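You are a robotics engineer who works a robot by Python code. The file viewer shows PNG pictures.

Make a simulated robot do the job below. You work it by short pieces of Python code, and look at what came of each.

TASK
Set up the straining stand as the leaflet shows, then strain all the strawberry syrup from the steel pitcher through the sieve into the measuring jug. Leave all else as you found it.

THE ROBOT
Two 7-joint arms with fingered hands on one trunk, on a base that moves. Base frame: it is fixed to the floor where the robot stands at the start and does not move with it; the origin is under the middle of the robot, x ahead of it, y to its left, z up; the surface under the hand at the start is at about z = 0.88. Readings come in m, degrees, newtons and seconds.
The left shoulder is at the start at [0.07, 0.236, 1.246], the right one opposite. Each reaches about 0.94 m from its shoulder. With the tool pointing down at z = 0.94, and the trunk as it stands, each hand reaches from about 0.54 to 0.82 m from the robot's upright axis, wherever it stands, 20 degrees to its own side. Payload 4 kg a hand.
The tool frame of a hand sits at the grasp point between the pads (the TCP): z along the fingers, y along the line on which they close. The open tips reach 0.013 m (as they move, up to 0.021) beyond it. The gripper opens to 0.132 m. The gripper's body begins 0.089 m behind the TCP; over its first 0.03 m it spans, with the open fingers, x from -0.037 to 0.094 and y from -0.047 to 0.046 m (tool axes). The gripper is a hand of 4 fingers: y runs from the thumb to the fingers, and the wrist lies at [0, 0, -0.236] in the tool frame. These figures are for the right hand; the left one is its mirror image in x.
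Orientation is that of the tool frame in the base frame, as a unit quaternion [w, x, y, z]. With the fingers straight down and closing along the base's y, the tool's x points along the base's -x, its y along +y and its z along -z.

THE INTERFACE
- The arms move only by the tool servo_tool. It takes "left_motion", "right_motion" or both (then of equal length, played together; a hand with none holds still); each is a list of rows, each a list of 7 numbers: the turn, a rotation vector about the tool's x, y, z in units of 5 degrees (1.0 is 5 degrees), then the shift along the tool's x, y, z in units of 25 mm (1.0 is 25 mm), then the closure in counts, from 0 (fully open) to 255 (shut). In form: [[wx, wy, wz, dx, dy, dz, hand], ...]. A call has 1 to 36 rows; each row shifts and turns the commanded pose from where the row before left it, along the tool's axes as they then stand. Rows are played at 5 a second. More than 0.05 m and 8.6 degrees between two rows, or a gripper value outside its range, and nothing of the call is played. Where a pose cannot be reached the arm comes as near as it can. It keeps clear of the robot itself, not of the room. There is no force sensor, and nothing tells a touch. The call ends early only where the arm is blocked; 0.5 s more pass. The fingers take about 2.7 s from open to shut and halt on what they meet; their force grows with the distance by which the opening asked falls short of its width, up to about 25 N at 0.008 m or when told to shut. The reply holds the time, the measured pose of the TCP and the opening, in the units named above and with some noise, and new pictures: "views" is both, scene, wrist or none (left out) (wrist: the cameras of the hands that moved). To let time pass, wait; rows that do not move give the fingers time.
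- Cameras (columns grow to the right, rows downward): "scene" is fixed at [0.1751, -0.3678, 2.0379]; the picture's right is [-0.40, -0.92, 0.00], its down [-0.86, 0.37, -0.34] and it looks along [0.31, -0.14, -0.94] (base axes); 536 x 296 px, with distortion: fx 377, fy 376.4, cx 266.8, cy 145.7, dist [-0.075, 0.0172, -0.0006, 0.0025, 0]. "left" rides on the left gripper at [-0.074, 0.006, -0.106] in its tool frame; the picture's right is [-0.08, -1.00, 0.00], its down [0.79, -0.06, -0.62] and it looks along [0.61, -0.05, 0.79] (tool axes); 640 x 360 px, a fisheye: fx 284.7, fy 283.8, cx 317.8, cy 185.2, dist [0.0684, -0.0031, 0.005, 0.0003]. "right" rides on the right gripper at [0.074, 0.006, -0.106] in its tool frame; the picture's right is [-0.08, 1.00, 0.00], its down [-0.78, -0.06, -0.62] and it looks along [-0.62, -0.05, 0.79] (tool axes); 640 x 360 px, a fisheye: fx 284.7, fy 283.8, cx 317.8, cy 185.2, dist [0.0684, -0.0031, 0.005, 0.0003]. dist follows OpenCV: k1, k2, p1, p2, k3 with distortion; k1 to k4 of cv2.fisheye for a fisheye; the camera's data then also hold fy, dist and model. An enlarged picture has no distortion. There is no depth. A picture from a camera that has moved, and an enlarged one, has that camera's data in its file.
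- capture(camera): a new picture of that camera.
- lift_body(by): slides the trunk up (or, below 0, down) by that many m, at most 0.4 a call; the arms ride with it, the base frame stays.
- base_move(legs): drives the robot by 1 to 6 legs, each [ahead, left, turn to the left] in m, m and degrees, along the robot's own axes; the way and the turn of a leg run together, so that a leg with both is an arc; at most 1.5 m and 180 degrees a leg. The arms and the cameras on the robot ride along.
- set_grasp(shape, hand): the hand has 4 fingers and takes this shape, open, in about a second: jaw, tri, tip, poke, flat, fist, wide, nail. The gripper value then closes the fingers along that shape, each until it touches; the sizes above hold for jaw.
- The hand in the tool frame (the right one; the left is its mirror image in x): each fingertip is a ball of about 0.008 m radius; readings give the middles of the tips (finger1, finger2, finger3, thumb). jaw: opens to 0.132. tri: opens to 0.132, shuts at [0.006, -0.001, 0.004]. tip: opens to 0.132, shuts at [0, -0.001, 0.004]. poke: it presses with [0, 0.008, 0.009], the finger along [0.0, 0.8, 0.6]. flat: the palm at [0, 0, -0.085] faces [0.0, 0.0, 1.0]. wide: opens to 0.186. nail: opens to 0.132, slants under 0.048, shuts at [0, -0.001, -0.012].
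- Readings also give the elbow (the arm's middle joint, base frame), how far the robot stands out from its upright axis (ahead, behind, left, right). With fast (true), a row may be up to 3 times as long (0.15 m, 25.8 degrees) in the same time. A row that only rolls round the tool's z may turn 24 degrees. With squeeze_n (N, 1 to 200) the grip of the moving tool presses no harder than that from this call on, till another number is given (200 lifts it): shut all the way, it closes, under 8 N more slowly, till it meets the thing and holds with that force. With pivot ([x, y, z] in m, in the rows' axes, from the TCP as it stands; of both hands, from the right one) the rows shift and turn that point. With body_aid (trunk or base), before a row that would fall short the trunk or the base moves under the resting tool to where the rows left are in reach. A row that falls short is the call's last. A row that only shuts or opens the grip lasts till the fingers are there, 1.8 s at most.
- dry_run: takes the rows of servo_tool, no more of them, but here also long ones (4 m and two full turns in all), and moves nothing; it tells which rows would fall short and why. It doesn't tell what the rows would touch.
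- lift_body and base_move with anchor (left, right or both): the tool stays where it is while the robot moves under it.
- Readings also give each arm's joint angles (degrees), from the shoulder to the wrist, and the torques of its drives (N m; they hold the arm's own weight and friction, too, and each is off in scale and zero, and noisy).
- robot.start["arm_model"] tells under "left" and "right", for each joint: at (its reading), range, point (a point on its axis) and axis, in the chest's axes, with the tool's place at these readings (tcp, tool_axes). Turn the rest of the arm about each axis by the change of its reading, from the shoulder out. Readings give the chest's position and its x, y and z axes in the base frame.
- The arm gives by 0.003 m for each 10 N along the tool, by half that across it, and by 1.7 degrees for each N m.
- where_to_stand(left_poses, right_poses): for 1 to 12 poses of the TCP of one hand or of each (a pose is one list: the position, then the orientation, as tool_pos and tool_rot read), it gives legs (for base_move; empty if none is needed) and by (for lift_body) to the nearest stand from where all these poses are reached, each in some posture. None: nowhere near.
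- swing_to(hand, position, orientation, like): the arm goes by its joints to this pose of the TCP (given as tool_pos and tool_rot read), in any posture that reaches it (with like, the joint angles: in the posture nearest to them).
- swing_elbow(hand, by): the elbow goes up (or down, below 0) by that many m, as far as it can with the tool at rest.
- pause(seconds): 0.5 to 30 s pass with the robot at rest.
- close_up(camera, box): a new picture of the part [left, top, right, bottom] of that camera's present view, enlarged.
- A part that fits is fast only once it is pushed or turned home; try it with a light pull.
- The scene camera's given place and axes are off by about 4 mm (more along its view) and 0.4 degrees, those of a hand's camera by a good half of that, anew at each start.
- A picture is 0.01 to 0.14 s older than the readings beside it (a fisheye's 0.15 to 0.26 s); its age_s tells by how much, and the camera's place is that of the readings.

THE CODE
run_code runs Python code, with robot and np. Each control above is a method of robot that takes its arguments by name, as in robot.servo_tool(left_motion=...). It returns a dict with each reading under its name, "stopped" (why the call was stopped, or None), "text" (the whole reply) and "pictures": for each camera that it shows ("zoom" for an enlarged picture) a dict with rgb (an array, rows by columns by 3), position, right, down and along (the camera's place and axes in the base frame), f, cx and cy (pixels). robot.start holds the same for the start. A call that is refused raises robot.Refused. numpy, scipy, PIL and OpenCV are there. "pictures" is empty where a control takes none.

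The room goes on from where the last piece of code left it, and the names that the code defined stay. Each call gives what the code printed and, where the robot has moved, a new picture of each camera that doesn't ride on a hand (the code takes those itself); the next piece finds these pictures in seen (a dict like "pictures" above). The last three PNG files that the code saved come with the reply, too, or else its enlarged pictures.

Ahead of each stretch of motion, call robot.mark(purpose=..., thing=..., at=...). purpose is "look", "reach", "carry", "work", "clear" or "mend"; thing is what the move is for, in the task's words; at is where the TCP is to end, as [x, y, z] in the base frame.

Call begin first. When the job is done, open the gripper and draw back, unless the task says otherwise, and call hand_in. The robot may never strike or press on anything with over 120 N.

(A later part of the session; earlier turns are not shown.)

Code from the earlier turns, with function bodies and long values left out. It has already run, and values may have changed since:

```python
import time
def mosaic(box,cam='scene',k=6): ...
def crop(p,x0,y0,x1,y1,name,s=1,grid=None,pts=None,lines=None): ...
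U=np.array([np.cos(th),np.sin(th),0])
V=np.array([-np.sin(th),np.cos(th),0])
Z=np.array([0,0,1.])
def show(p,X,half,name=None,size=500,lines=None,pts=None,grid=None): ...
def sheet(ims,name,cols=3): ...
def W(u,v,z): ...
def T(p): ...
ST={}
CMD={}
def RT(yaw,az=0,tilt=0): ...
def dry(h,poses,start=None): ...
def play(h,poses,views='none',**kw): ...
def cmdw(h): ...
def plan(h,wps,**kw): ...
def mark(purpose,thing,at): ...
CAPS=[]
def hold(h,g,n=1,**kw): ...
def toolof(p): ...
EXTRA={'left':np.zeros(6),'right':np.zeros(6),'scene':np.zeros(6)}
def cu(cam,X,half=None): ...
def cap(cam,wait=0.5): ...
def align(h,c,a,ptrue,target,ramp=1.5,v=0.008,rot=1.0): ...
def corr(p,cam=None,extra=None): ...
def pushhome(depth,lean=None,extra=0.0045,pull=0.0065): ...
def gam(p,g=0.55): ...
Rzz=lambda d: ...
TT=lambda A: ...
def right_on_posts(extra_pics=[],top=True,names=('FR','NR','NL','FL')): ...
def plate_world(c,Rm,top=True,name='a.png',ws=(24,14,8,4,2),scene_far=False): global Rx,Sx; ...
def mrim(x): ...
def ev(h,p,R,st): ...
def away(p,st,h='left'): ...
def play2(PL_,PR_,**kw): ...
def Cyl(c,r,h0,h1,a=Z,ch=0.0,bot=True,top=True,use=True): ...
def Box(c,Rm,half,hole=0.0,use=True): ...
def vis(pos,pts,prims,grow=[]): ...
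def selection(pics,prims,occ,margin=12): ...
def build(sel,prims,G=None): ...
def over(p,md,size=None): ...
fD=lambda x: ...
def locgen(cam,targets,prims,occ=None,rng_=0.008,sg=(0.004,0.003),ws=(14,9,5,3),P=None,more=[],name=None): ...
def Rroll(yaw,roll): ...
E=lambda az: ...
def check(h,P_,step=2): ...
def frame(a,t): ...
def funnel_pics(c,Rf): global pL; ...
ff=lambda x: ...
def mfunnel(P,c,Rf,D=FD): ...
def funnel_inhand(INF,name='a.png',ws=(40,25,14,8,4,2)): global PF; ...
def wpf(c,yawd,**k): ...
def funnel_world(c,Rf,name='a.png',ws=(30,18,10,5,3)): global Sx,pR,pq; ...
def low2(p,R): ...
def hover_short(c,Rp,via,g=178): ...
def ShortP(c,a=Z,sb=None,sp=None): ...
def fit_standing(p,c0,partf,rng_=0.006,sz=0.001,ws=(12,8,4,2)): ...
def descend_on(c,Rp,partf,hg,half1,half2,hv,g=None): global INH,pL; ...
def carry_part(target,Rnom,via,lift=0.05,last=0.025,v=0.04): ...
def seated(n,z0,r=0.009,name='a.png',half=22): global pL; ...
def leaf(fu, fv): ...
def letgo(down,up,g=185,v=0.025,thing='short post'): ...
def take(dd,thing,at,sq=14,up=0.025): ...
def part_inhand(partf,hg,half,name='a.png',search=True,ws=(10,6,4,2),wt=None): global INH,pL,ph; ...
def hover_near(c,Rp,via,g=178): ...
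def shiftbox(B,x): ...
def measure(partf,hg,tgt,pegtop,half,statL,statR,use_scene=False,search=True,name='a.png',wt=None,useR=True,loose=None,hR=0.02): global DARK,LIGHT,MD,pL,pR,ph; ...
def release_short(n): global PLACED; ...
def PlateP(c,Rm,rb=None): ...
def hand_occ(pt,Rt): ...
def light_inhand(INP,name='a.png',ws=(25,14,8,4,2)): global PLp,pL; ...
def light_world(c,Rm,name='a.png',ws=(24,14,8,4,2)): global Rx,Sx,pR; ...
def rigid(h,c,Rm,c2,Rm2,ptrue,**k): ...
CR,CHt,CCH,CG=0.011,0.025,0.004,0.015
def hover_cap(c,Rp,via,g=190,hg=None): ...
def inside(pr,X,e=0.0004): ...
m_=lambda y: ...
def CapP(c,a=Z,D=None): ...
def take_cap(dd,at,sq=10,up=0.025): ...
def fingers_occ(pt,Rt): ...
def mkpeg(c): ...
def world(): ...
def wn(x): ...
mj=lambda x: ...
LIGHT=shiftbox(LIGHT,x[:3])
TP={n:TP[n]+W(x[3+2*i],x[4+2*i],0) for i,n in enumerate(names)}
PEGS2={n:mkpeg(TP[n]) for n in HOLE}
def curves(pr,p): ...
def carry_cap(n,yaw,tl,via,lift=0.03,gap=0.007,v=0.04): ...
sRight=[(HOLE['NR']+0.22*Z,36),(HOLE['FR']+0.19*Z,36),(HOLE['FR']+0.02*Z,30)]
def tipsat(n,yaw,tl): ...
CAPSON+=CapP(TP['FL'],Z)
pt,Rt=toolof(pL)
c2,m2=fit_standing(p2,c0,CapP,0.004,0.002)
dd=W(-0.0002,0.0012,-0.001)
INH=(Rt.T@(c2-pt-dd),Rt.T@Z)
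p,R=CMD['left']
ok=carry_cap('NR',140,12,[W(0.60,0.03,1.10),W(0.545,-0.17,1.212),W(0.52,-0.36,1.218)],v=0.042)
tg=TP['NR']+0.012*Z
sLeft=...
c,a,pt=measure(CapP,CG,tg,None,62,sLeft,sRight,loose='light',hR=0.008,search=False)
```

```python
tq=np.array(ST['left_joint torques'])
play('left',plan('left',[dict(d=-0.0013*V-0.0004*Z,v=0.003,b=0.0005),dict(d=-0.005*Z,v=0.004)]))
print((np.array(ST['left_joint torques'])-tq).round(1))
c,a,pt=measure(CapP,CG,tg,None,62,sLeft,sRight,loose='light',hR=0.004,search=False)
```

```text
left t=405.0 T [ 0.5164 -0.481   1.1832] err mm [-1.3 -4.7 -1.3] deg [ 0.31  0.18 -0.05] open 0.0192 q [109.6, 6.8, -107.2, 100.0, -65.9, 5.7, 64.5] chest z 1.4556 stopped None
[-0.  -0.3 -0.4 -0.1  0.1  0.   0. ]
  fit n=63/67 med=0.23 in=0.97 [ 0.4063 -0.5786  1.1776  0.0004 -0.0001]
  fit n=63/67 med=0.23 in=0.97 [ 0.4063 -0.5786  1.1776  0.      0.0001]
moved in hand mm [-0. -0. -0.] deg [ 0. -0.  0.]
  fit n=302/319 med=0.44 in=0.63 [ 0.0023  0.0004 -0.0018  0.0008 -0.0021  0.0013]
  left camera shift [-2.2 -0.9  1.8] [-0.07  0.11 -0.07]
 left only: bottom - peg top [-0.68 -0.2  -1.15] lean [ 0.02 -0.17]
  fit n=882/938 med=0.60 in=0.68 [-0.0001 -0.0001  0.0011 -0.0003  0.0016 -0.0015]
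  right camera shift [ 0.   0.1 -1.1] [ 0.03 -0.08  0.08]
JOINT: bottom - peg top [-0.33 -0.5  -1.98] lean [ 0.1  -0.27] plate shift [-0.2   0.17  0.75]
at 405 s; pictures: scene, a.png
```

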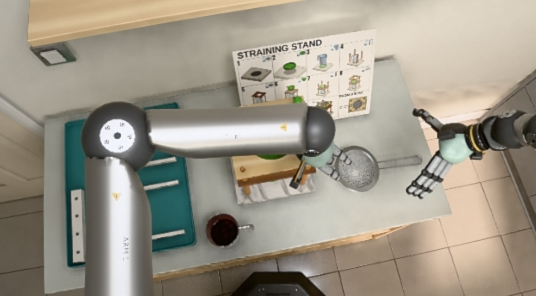

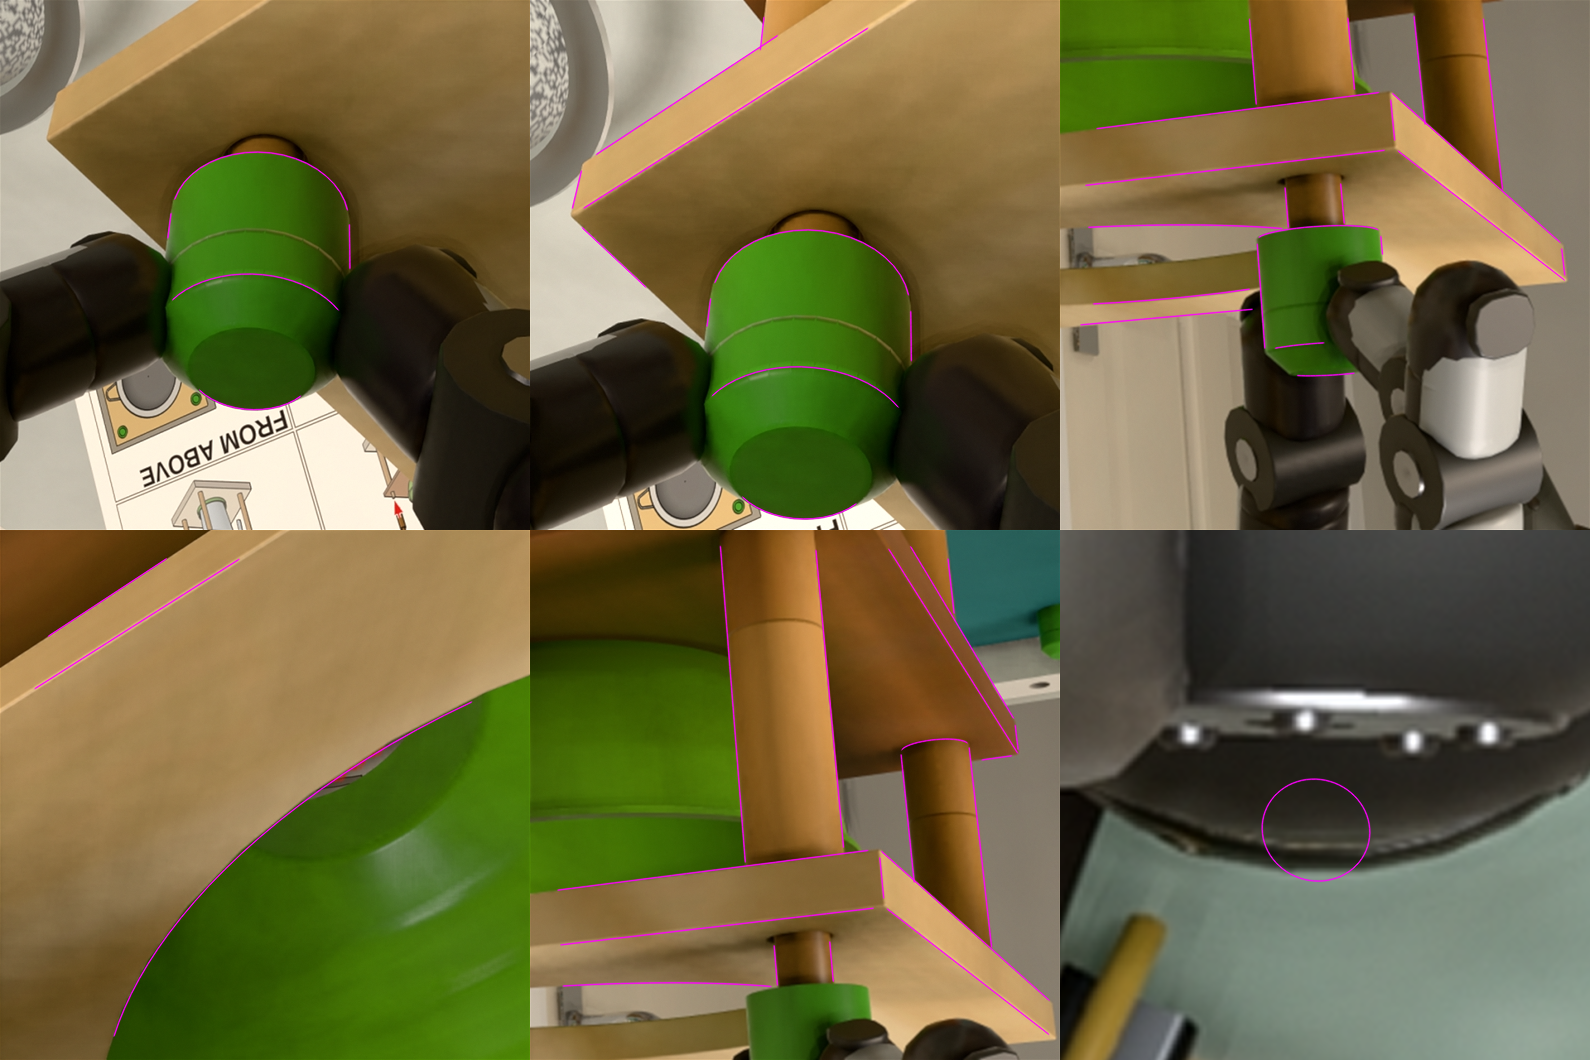

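```python
mark('work','cap',cmdw('left')[0]-0.012*Z)
pushhome(0.0092,extra=0.003,pull=0)
seated('NR',0.246,r=0.011)
```

```text
left t=406.5 T [ 0.5169 -0.4821  1.1742] err mm [-0.7 -5.9  1.9] deg [0.27 0.08 0.06] open 0.0192 q [108.6, 6.5, -107.7, 99.9, -65.4, 4.5, 64.4] chest z 1.4541 stopped None
 push torque [-3.8 -0.7 -0.8  0.8 -0.1  0.6 -0. ] [[-0.0226, 0.0799, 0.0026], [0.0003, 0.0169, 0.0037], [0.0226, 0.0836, 0.0024], [-0.0004, -0.0166, 0.0035]]
  fit n=867/991 med=0.63 in=0.67 [ 0.0005 -0.      0.0003 -0.002   0.0012  0.0005]
  right camera shift [-0.5 -0.1 -0.3] [ 0.12 -0.04 -0.03]
at 406 s; pictures: scene, a.png
```

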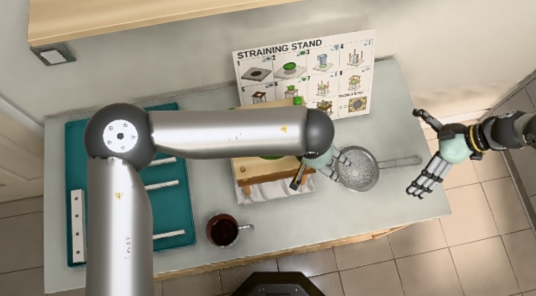

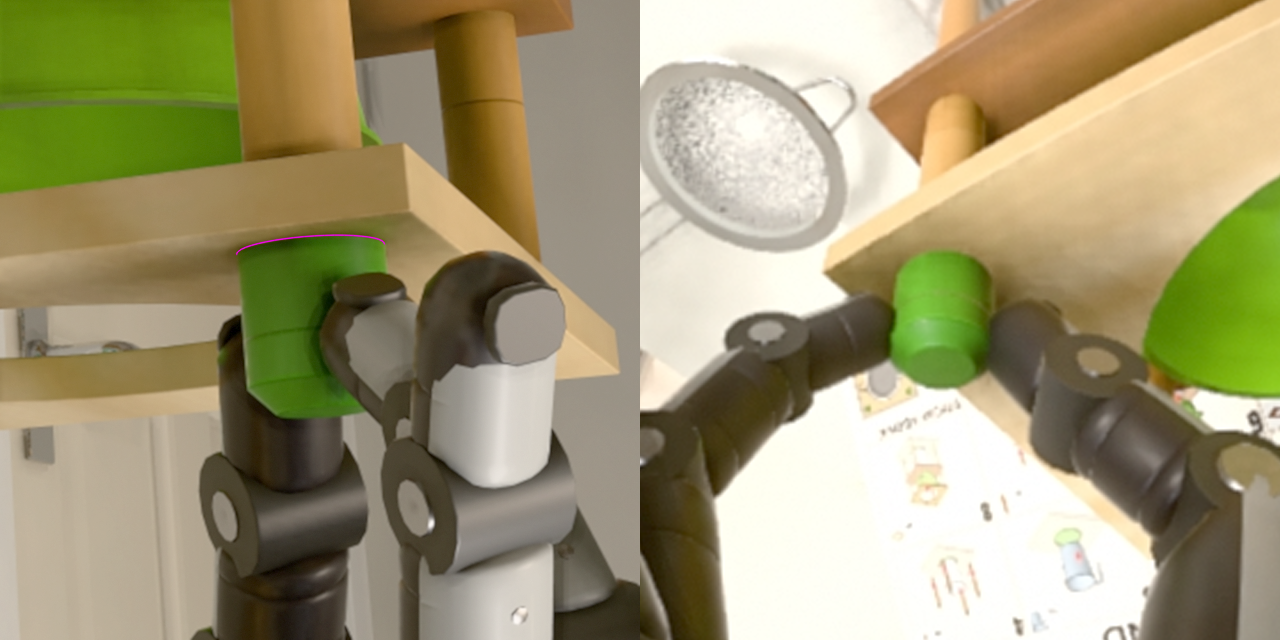

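```python
letgo(0.0,0.035,g=190,thing='cap')
CAPSON+=CapP(TP['NR'],Z); PEGS2['NR']['use']=False
time.sleep(0.4)
pL,picsL,exL,gL,_=locgen('left',[(TP['NR'],70),(LIGHT['c']+0.0644*E(200),60),(TP['NL'],45),(W(0.51,-0.49,1.07),50)],world(),rng_=0.006,more=[(W(0.516,-0.655,0.93),75),(W(0.516,-0.76,0.90),60)])
SVa,SVb=exL; SVfull=pL
sheet([crop(gam(pL,1.0),0,0,640,360,None,1),show(SVa,W(0.516,-0.66,0.93),200,size=640) if False else crop(SVa,0,0,640,640,None,1),crop(SVb,0,0,640,640,None,1)],'a.png',3)
```

```text
left t=408.5 T [ 0.5154 -0.4817  1.2041] err mm [-2.2 -5.5 -3.2] deg [ 0.2   0.21 -0.06] open 0.0338 q [111.3, 7.2, -105.2, 100.2, -67.8, 7.6, 64.6] chest z 1.4539 stopped None
  fit n=652/703 med=0.75 in=0.56 [-0.0002  0.0003  0.0052  0.0042 -0.0046  0.0013]
  left camera shift [ 0.3 -0.2 -5.2] [-0.29  0.21 -0.07]
at 409 s; pictures: scene, a.png
```

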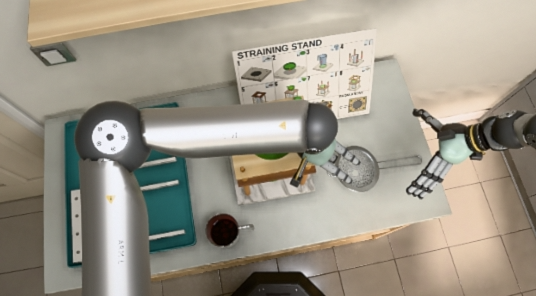

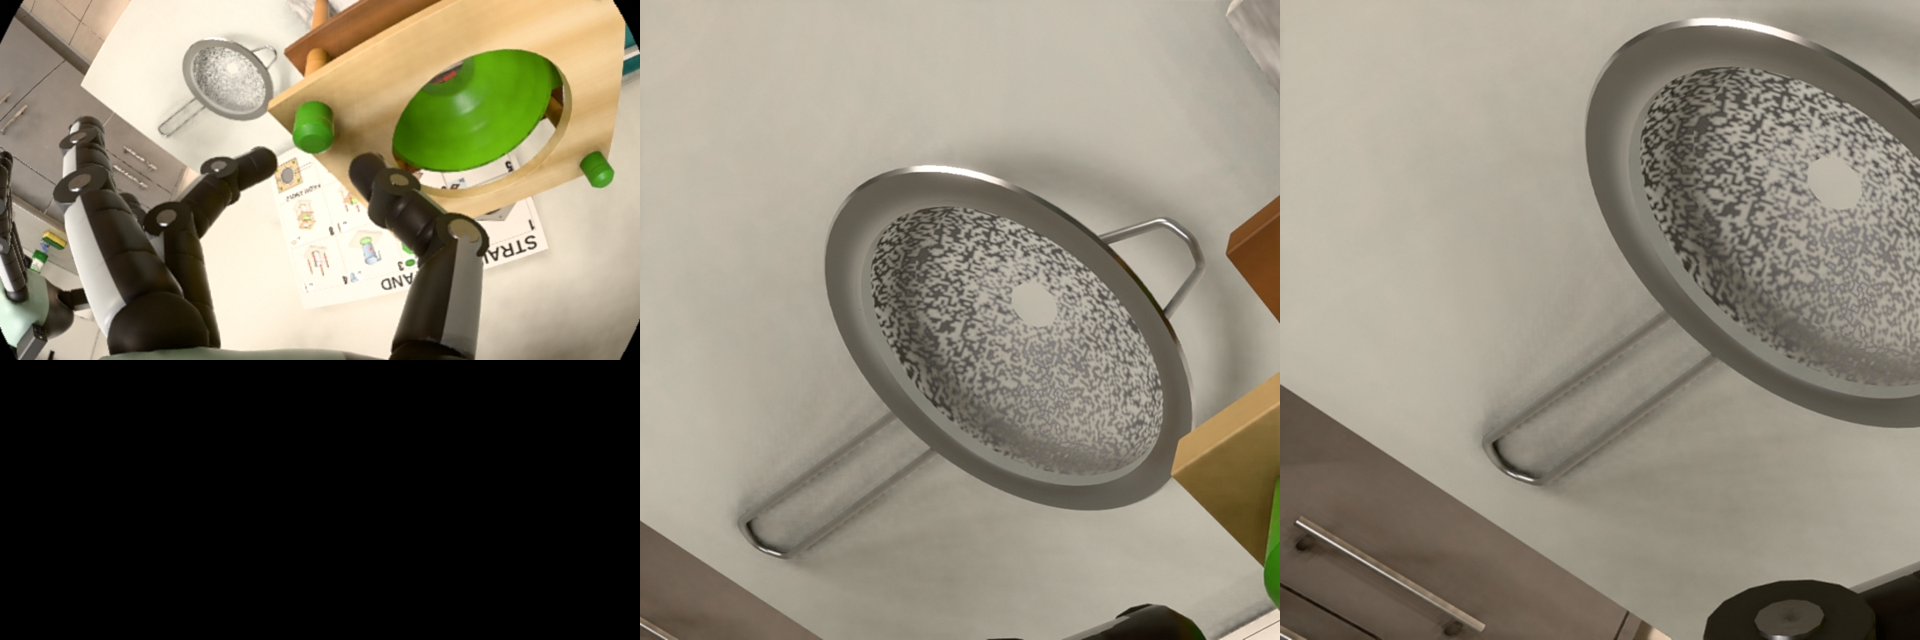

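```python
Rp=RT(200,20,12)
P_,gp=hover_cap(CAPS[0],Rp,[dict(p=W(0.51,-0.38,1.222),b=0.06,v=0.045),dict(p=W(0.51,-0.15,1.212),R=RT(160,340,12),b=0.06,v=0.045),dict(p=W(0.515,0.06,1.07),R=Rp,b=0.08,v=0.045)])
check('left',P_); r=dry('left',P_); print(len(P_))
mark('reach','cap',gp)
if 'every row' in r['text']:
    play('left',P_)
    EXTRA['left']=np.zeros(6); pL=cap('left'); pL['extra']=np.zeros(6)
    pp=cu('left',CAPS[0]+0.012*Z,40); pp['extra']=np.zeros(6); corr(pp); c1,m1=fit_standing(pp,CAPS[0],CapP); print('seen',(T(c1-CAPS[0])*1000).round(1))
    sheet([crop(gam(pL,0.8),0,0,640,360,None,1),over(pp,m1,360)],'a.png',2)
```

```text
[(29, 160), (26, 163), (20, 167), (14, 171), (12, 179), (8, 177), (5, 184), (-5, None), (-5, None), (-5, None), (-5, None), (-5, None)]
every row is in reach
21
left t=413.6 T [0.5176 0.1601 0.9321] err mm [-1.2 -4.   0.3] deg [ 0.47  0.05 -0.18] open 0.0336 q [91.3, 83.4, -133.3, 97.0, -39.1, -12.8, 40.5] chest z 1.4505 stopped None
  fit n=94/96 med=0.54 in=0.87 [0.0013 0.0011 0.0002]
seen [1.  1.4 0.2]
at 414 s; pictures: scene, a.png
```

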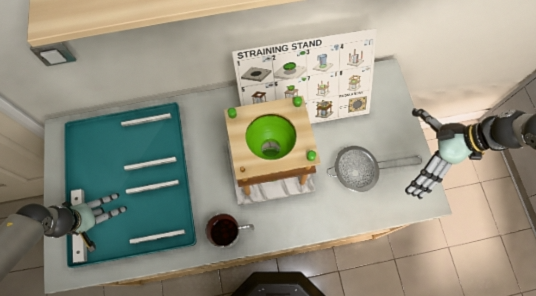

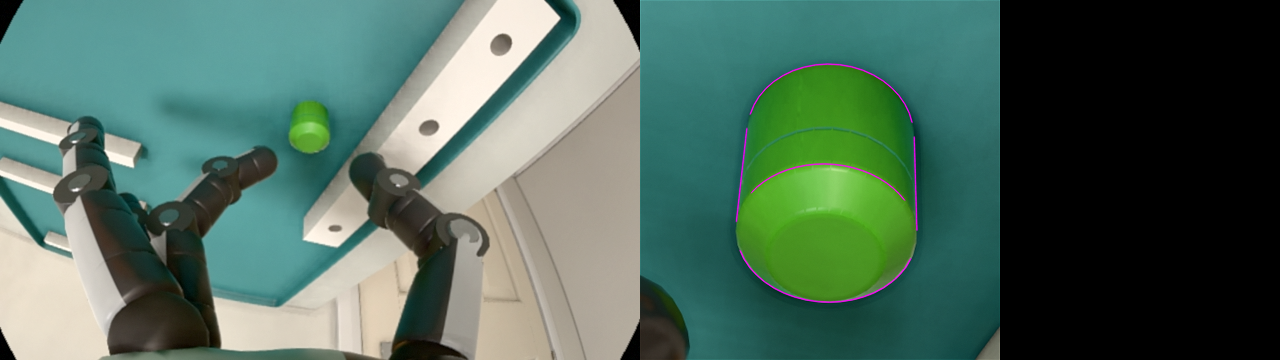

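```python
dd=descend_on(CAPS[0],Rp,CapP,0.0155,40,70,0.012,g=199)
```

```text
fit n=90/96 med=0.54 in=0.84 [0.0013 0.0011 0.0003]
seen [1.  1.4 0.3]
 trust [-1.4  1.5  0.7] [ 0.38 -0.1  -0.17]
left t=414.8 T [0.5203 0.1594 0.9047] err mm [ 0.5 -6.1  0.1] deg [-0.3   0.19 -0.14] open 0.0311 q [85.9, 79.8, -132.8, 93.4, -34.3, -11.1, 41.5] chest z 1.446 stopped None
  fit n=76/90 med=0.19 in=0.95 [ 0.0003  0.0034 -0.0019]
off at the bottom [-0.4  3.4 -1.9]
at 415 s; pictures: scene, a.png
```

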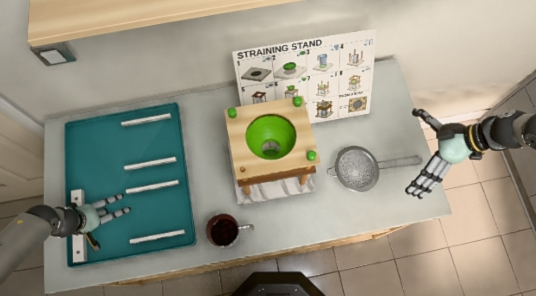

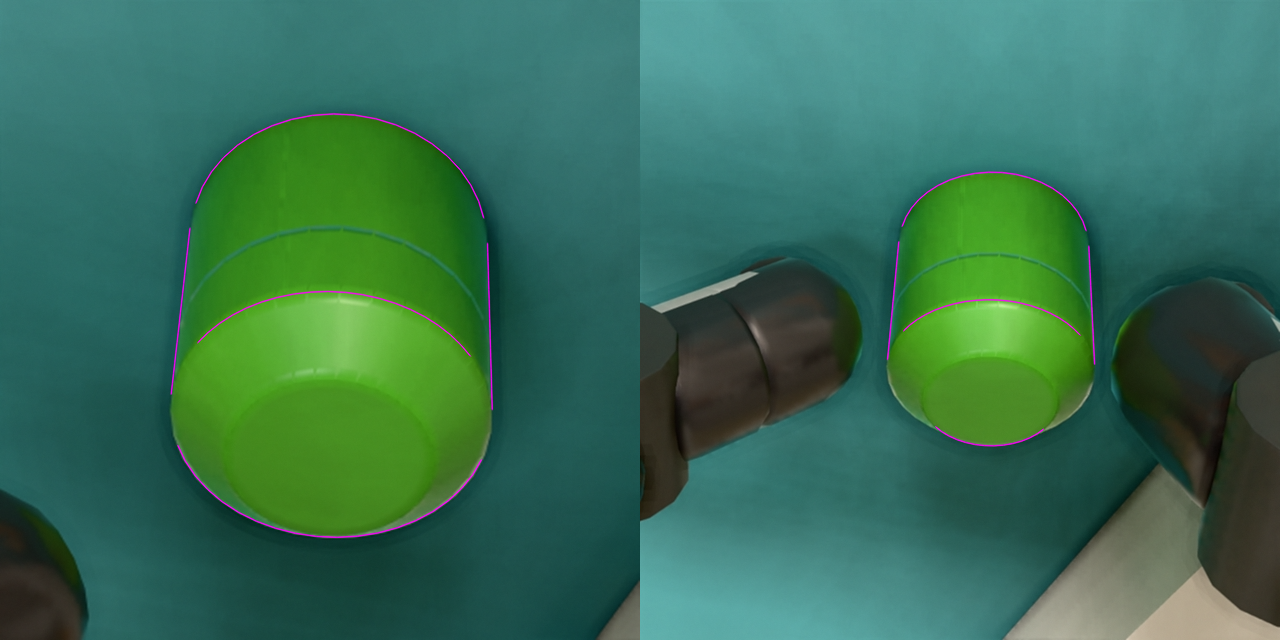

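```python
d2=W(0,0.001,-0.0017); pt,Rt=toolof(pL); INH=(INH[0]+Rt.T@(dd-d2),INH[1])
take_cap(d2,TP['NL']+0.016*Z,up=0.03)
c,a=part_inhand(CapP,CG,62); print(INH, np.degrees(T(a)[:2]))
tipsat('NL',150,12)
```

```text
left t=416.5 T [0.5194 0.1599 0.9034] err mm [-0.4 -6.6  0.5] deg [-0.3   0.19 -0.14] open 0.0189 q [77.9, 80.2, -124.0, 92.5, -34.9, -11.5, 40.2] chest z 1.451 stopped None
left t=417.4 T [0.5194 0.1598 0.9034] err mm [-0.4 -6.7  0.5] deg [-0.3   0.19 -0.14] open 0.0189 q [77.9, 80.2, -124.0, 92.5, -34.9, -11.5, 40.2] chest z 1.451 stopped None
left t=418.9 T [0.5205 0.1598 0.932 ] err mm [ 0.7 -6.6 -0.9] deg [-0.15  0.11 -0.12] open 0.0189 q [80.9, 83.9, -121.4, 96.1, -40.5, -12.6, 39.4] chest z 1.451 stopped None
[[-0.023, 0.0783, 0.0043], [0.0, 0.0159, 0.0052], [0.0234, 0.0833, 0.0024], [0.0004, -0.0182, 0.0032]]
  fit n=54/63 med=0.28 in=0.96 [ 0.5445  0.0528  0.9277 -0.0132 -0.1126]
  fit n=54/63 med=0.15 in=0.94 [ 0.5443  0.0527  0.928  -0.002  -0.0003]
moved in hand mm [-0.   0.5 -1.5] deg [ 0.4 -0.4  0.1]
(array([-0.0019,  0.    ,  0.0183]), array([ 0.2137, -0.0051, -0.9769])) [0.2847 0.4796]
  tip [ 0.457 -0.367  1.162] over plate mm 0.8 r 0.138
  tip [ 0.508 -0.324  1.167] over plate mm 5.1 r 0.111
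  tip [ 0.494 -0.394  1.174] over plate mm 12.5 r 0.099
  tip [ 0.525 -0.295  1.169] over plate mm 7.3 r 0.122
at 419 s; pictures: scene, a.png
```

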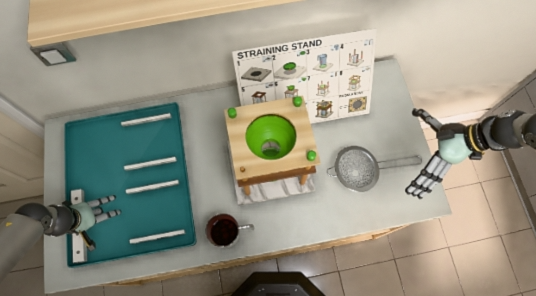

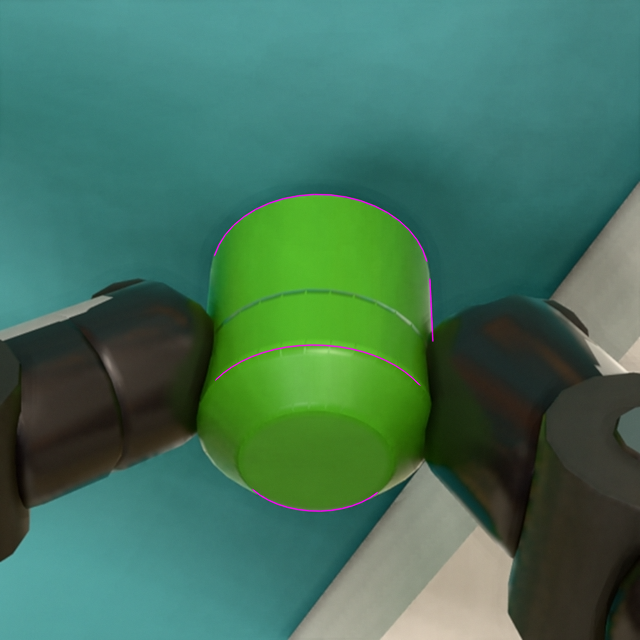

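```python
keep=TP['NL'].copy(); TP['NL']=keep+W(0.0005,0.0035,0)
ok=carry_cap('NL',150,12,[W(0.52,0.02,1.11),W(0.515,-0.17,1.205)],v=0.042,gap=0.006)
TP['NL']=keep
tg=TP['NL']+0.012*Z
if ok:
    sLeft=[(tg-0.008*Z,55),(LIGHT['c']+0.0644*E(140),60),(TP['FL']+0.01*Z,45)]
    c,a,pt=measure(CapP,CG,tg,None,62,sLeft,sRight,loose='light',hR=0.008,search=False)
```

```text
[(-5, None), (-5, None), (-5, None), (-5, None), (8, 173), (12, 174), (14, 170), (17, 169), (21, 170), (22, 174), (22, 174)]
least gap over the pegs 0.0169
every row is in reach
left t=423.6 T [ 0.5179 -0.312   1.1891] err mm [ 2.2 -5.7 -0.7] deg [-0.05  0.27  0.09] open 0.0182 q [114.2, 32.1, -109.6, 122.4, -69.6, 2.2, 69.7] chest z 1.4488 stopped None
[[-0.023, 0.0783, 0.0043], [0.0, 0.0159, 0.0052], [0.0234, 0.0833, 0.0024], [0.0004, -0.0182, 0.0032]]
  fit n=58/64 med=0.20 in=0.93 [ 0.4416 -0.4114  1.1859  0.0051 -0.0002]
  fit n=58/64 med=0.19 in=0.91 [ 0.4416 -0.4114  1.1859  0.     -0.0001]
moved in hand mm [0.1 0.5 0.1] deg [ 0.2 -0.2  0.1]
  fit n=196/332 med=0.78 in=0.63 [ 0.0004  0.0044  0.0005 -0.0004  0.0014  0.0009]
  left camera shift [ 0.5 -4.4 -0.5] [ 0.04 -0.07 -0.05]
 left only: bottom - peg top [ 2.04 -2.5   4.97] lean [0.44 0.09]
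  fit n=927/997 med=0.68 in=0.67 [-0.0001  0.001   0.0001 -0.0017  0.     -0.0009]
  right camera shift [ 0.3 -1.  -0.1] [0.1  0.02 0.05]
JOINT: bottom - peg top [ 1.49 -2.24  5.42] lean [0.36 0.2 ] plate shift [-0.12 -0.27  1.9 ]
at 424 s; pictures: scene, a.png
```

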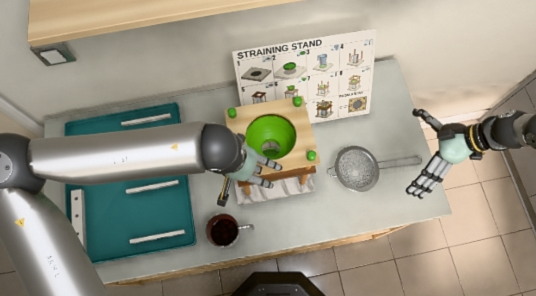

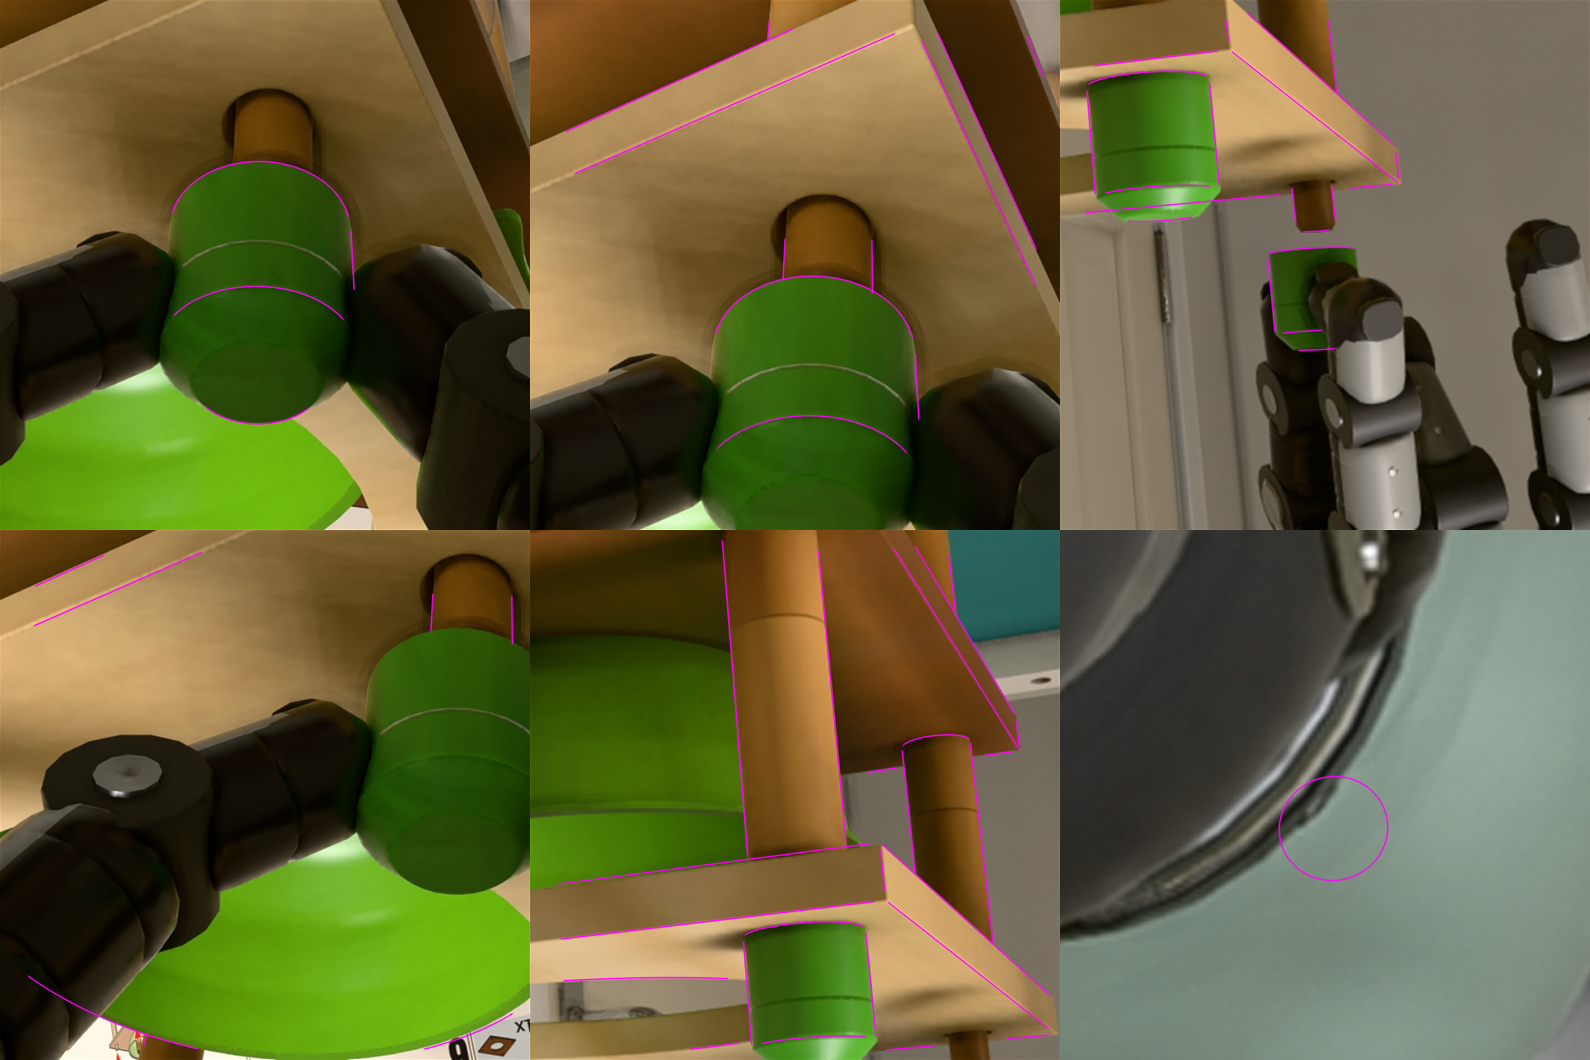

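```python
play('left',plan('left',[align('left',c,a,pt,tg+0.002*Z-0.0004*V,rot=0.0)]))
c,a,pt=measure(CapP,CG,tg,None,62,sLeft,sRight,loose='light',hR=0.008,search=False)
```

```text
left t=424.3 T [ 0.5163 -0.3108  1.1876] err mm [ 2.1 -6.4  1.2] deg [-0.05  0.27  0.09] open 0.0182 q [113.9, 32.4, -109.8, 122.9, -69.4, 1.6, 69.8] chest z 1.4488 stopped None
  fit n=59/64 med=0.19 in=0.97 [ 0.4428 -0.4103  1.1835 -0.0013 -0.0008]
  fit n=59/64 med=0.19 in=0.97 [ 0.4428 -0.4103  1.1835 -0.     -0.    ]
moved in hand mm [-0.  0. -0.] deg [-0.   0.1 -0. ]
  fit n=194/328 med=0.79 in=0.58 [ 0.0017  0.0029  0.0013 -0.0007  0.0023  0.0037]
  left camera shift [-1.  -3.2 -1.3] [ 0.07 -0.12 -0.21]
 left only: bottom - peg top [ 1.41 -0.23  1.89] lean [0.25 0.07]
  fit n=922/998 med=0.67 in=0.68 [-0.      0.001   0.0002 -0.0016 -0.     -0.0009]
  right camera shift [ 0.2 -1.  -0.2] [0.09 0.02 0.05]
JOINT: bottom - peg top [ 0.76 -0.5   2.36] lean [0.1 0.2] plate shift [-0.15 -0.2   2.16]
at 424 s; pictures: scene, a.png
```

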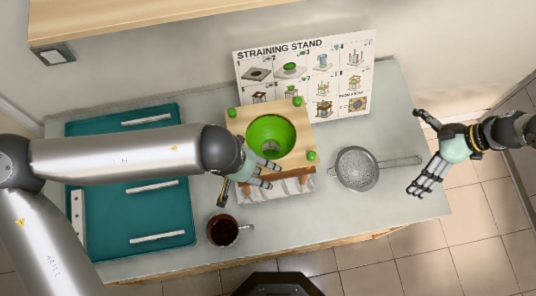

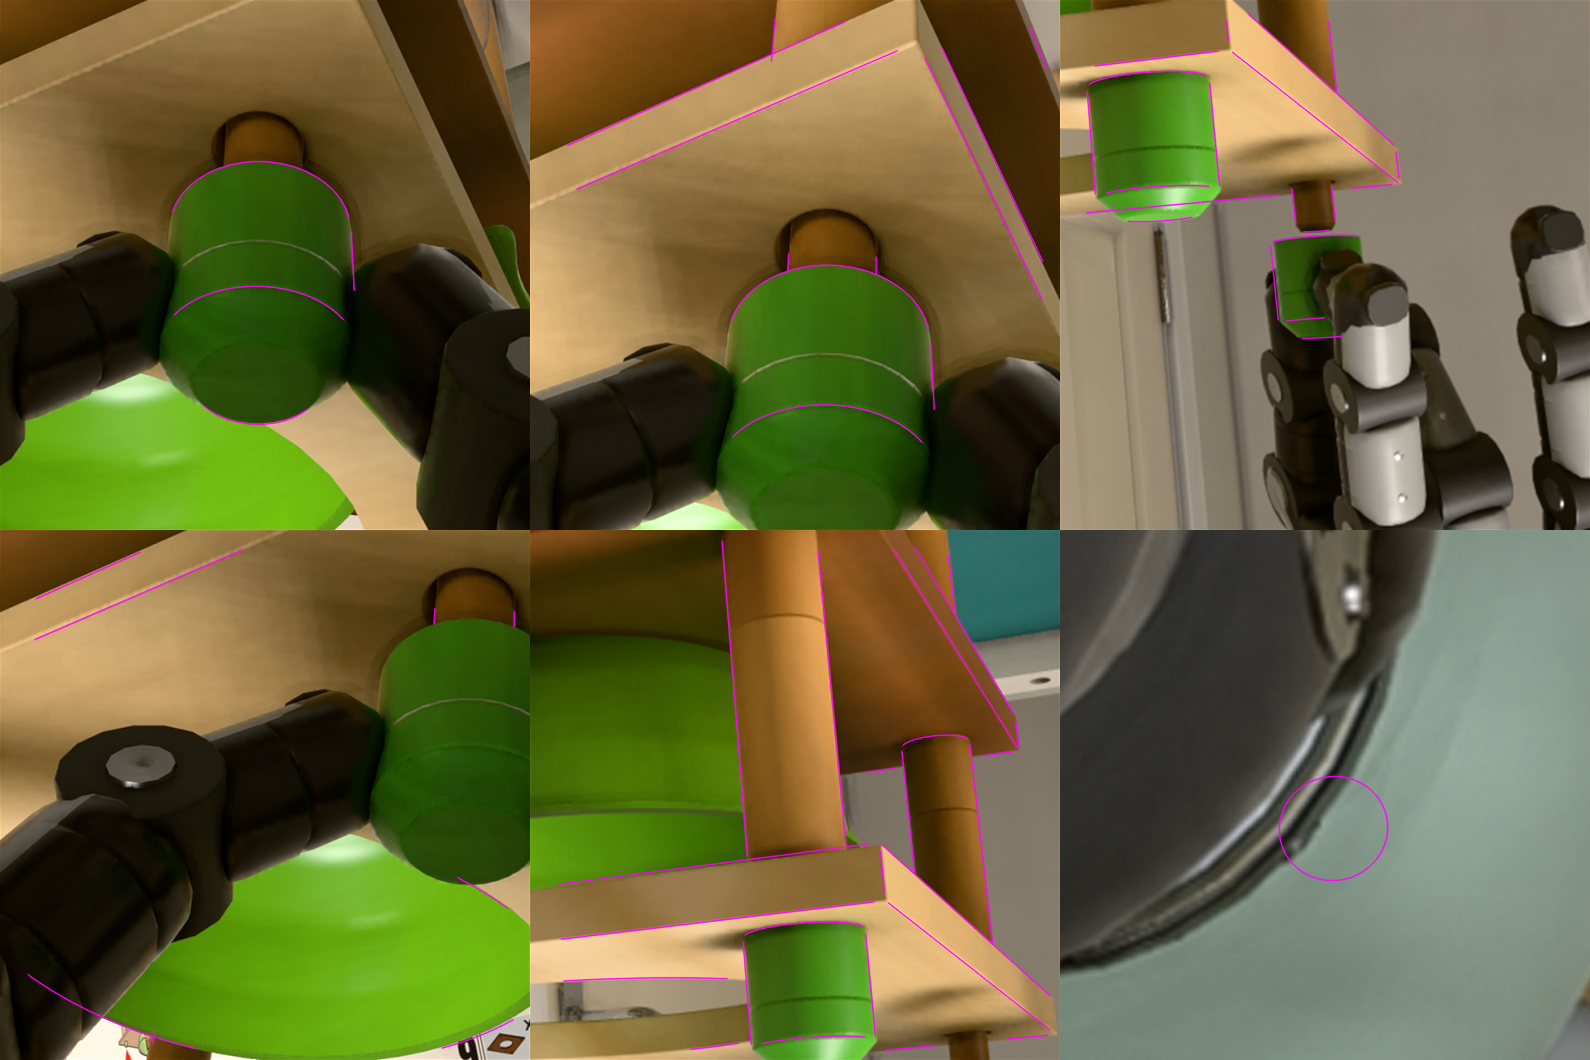

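```python
tq=np.array(ST['left_joint torques'])
play('left',plan('left',[dict(d=-0.0005*U+0.0002*V-0.001*Z,v=0.003,b=0.0005),dict(d=-0.0055*Z,v=0.004)]))
print((np.array(ST['left_joint torques'])-tq).round(1))
c,a,pt=measure(CapP,CG,tg,None,62,sLeft,sRight,loose='light',hR=0.004,search=False)
```

```text
left t=425.3 T [ 0.5152 -0.3109  1.1792] err mm [ 1.5 -6.7 -0.7] deg [0.06 0.25 0.1 ] open 0.0182 q [113.1, 32.0, -110.9, 122.9, -68.4, 0.3, 70.0] chest z 1.4517 stopped None
[ 1.   0.7 -0.1  0.9  0.1 -0.  -0.1]
  fit n=59/64 med=0.17 in=0.98 [ 0.4389 -0.4103  1.1762 -0.0141  0.0147]
  fit n=59/64 med=0.18 in=0.98 [ 0.4388 -0.4103  1.1762 -0.      0.0001]
moved in hand mm [-0.   0.  -0.1] deg [-1.1 -0.1 -0.2]
  fit n=271/356 med=1.06 in=0.48 [-0.0007  0.0014 -0.0004  0.0012 -0.      0.0012]
  left camera shift [ 1.  -1.2  0.4] [-0.07 -0.01 -0.07]
 left only: bottom - peg top [-0.24  0.78 -3.77] lean [-0.52  0.66]
  fit n=917/1005 med=0.71 in=0.63 [ 0.0002 -0.     -0.0006 -0.0006  0.0003  0.0001]
  right camera shift [-0.2  0.   0.6] [ 0.04 -0.01 -0.01]
JOINT: bottom - peg top [ 0.32  0.58 -4.66] lean [-0.76  0.69] plate shift [-0.03 -0.15 -0.68]
at 425 s; pictures: scene, a.png
```

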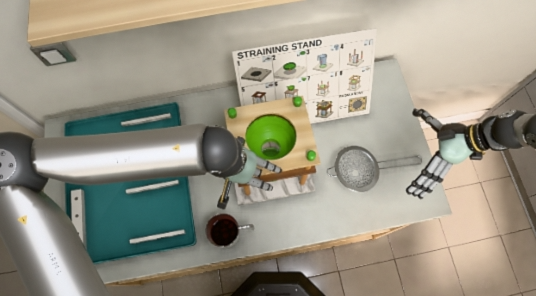

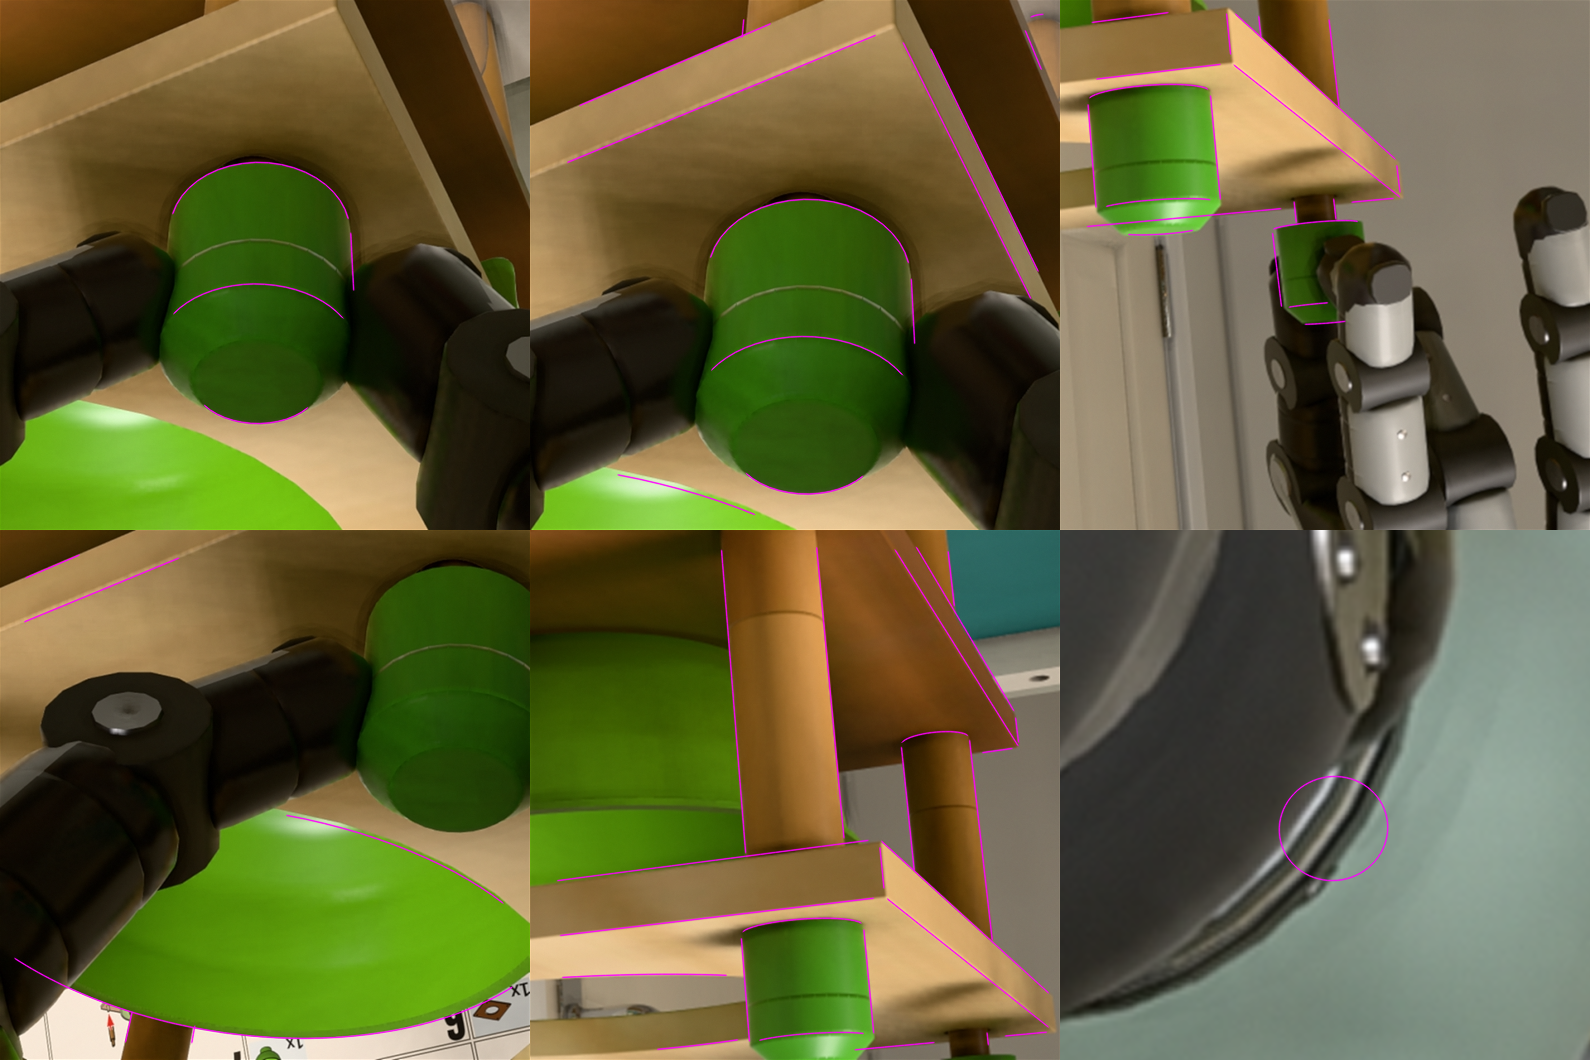

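```python
mark('work','cap',cmdw('left')[0]-0.010*Z)
pushhome(0.007,extra=0.0035,pull=0)
seated('NL',0.246,r=0.011)
```

```text
left t=426.6 T [ 0.5143 -0.3115  1.1708] err mm [ 0.6 -7.3  1.4] deg [-0.2   0.06  0.09] open 0.0186 q [112.2, 32.1, -111.3, 122.9, -68.0, -0.9, 69.8] chest z 1.4518 stopped None
 push torque [-3.7 -0.8 -1.4  0.2 -0.3  0.6 -0. ] [[-0.023, 0.0783, 0.0043], [0.0002, 0.0162, 0.0041], [0.0234, 0.0833, 0.0024], [-0.0006, -0.0165, 0.0024]]
  fit n=855/1004 med=0.74 in=0.63 [ 0.0003 -0.0004 -0.0002 -0.0012 -0.0002  0.0017]
  right camera shift [-0.4  0.4  0.2] [ 0.06  0.03 -0.1 ]
at 427 s; pictures: scene, a.png
```

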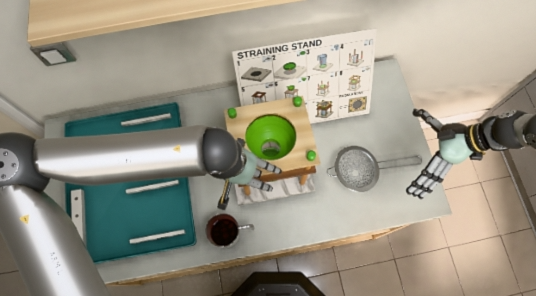

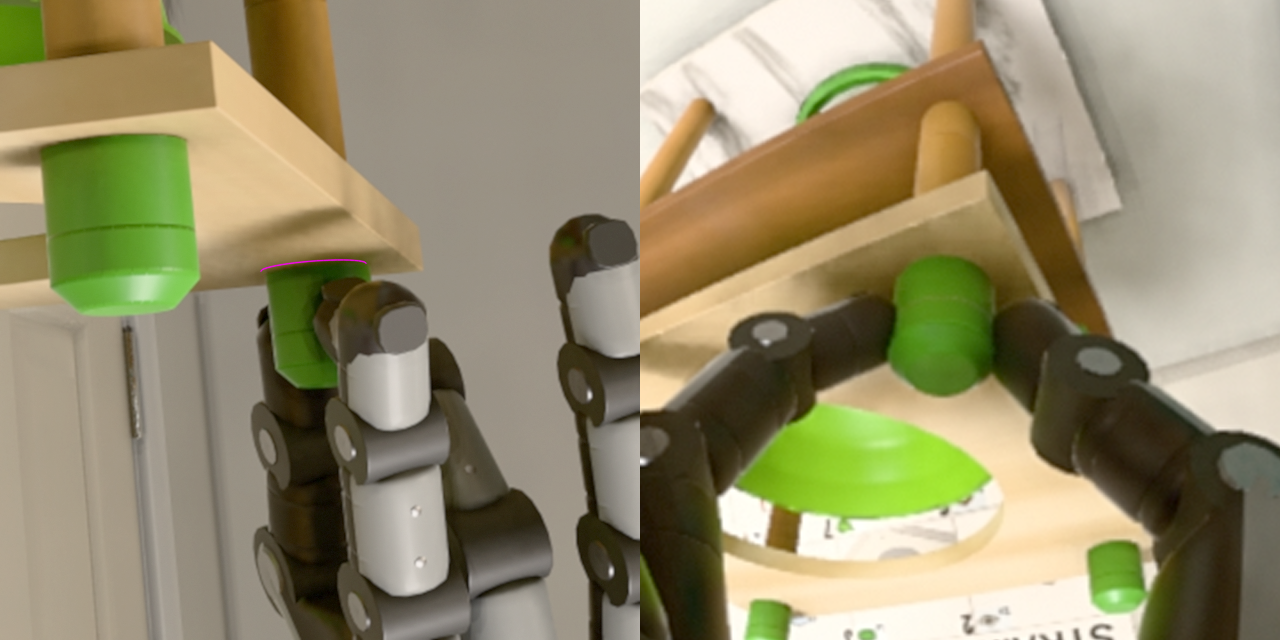

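```python
letgo(0.0,0.04,g=185,thing='cap')
CAPSON+=CapP(TP['NL'],Z); PEGS2['NL']['use']=False
time.sleep(0.4)
pL=cap('left'); pR=cap('right'); pS=cap('scene')
lz=robot.close_up(camera='scene',box=[335,25,385,125]); 
sheet([crop(gam(pL,1.0),0,0,640,360,None,1),crop(gam(pR,1.0),0,0,640,360,None,1)],'a.png',2)
```

```text
left t=429.2 T [ 0.5134 -0.3108  1.2104] err mm [-0.4 -6.6  1. ] deg [-0.18  0.17  0.08] open 0.0376 q [116.0, 32.9, -108.1, 123.5, -70.9, 4.4, 70.4] chest z 1.4517 stopped None
at 429 s; pictures: scene, a.png
```

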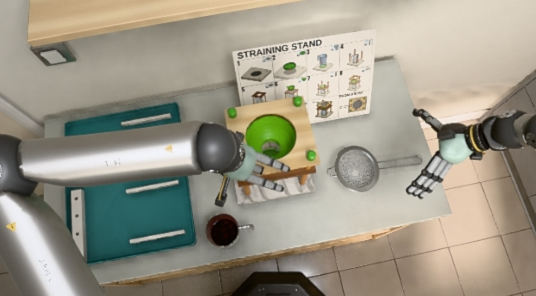

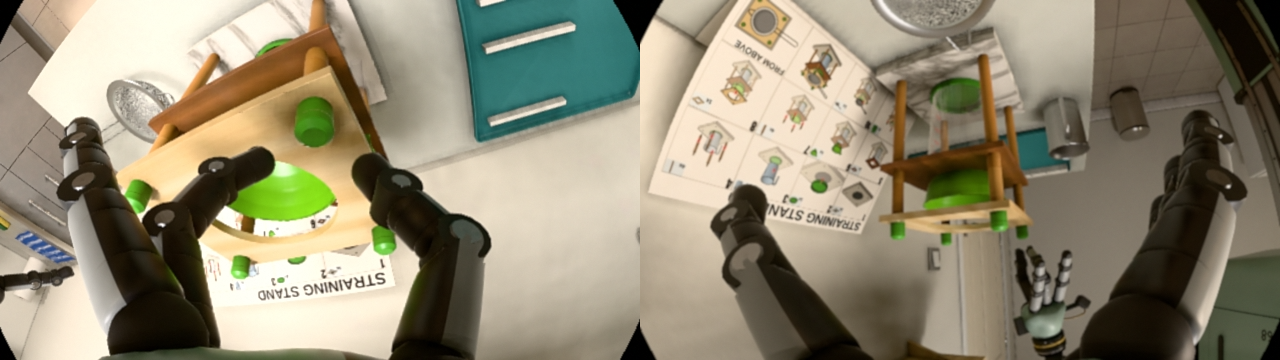

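```python
def rot180(im): 
    from PIL import Image
    return im[::-1,::-1].copy()
pR,picsR,exR,gR,_=locgen('right',sRight,world(),rng_=0.003,more=[(W(0.40,-0.235,0.95),53),(W(0.516,-0.60,0.94),70),(W(0.74,-0.70,0.93),53),(W(0.79,-0.70,1.02),60)])
PPr,SVr=exR[0],exR[1]
sheet([rot180(np.array(gam(p,0.8)['rgb'])) for p in exR],'a.png',2)
Msv2=mosaic([322,135,430,200]); Mp2=mosaic([195,205,265,255])
print(Msv2['rgb'].shape,Mp2['rgb'].shape)
sheet([Msv2['rgb'],Mp2['rgb']],'b.png',2)
```

```text
fit n=901/1018 med=0.64 in=0.64 [ 0.0004 -0.0007 -0.0003 -0.0005  0.0007  0.0009]
  right camera shift [-0.6  0.6  0.3] [ 0.04 -0.03 -0.05]
(396, 661, 3) (310, 425, 3)
at 429 s; pictures: a.png, b.png
```

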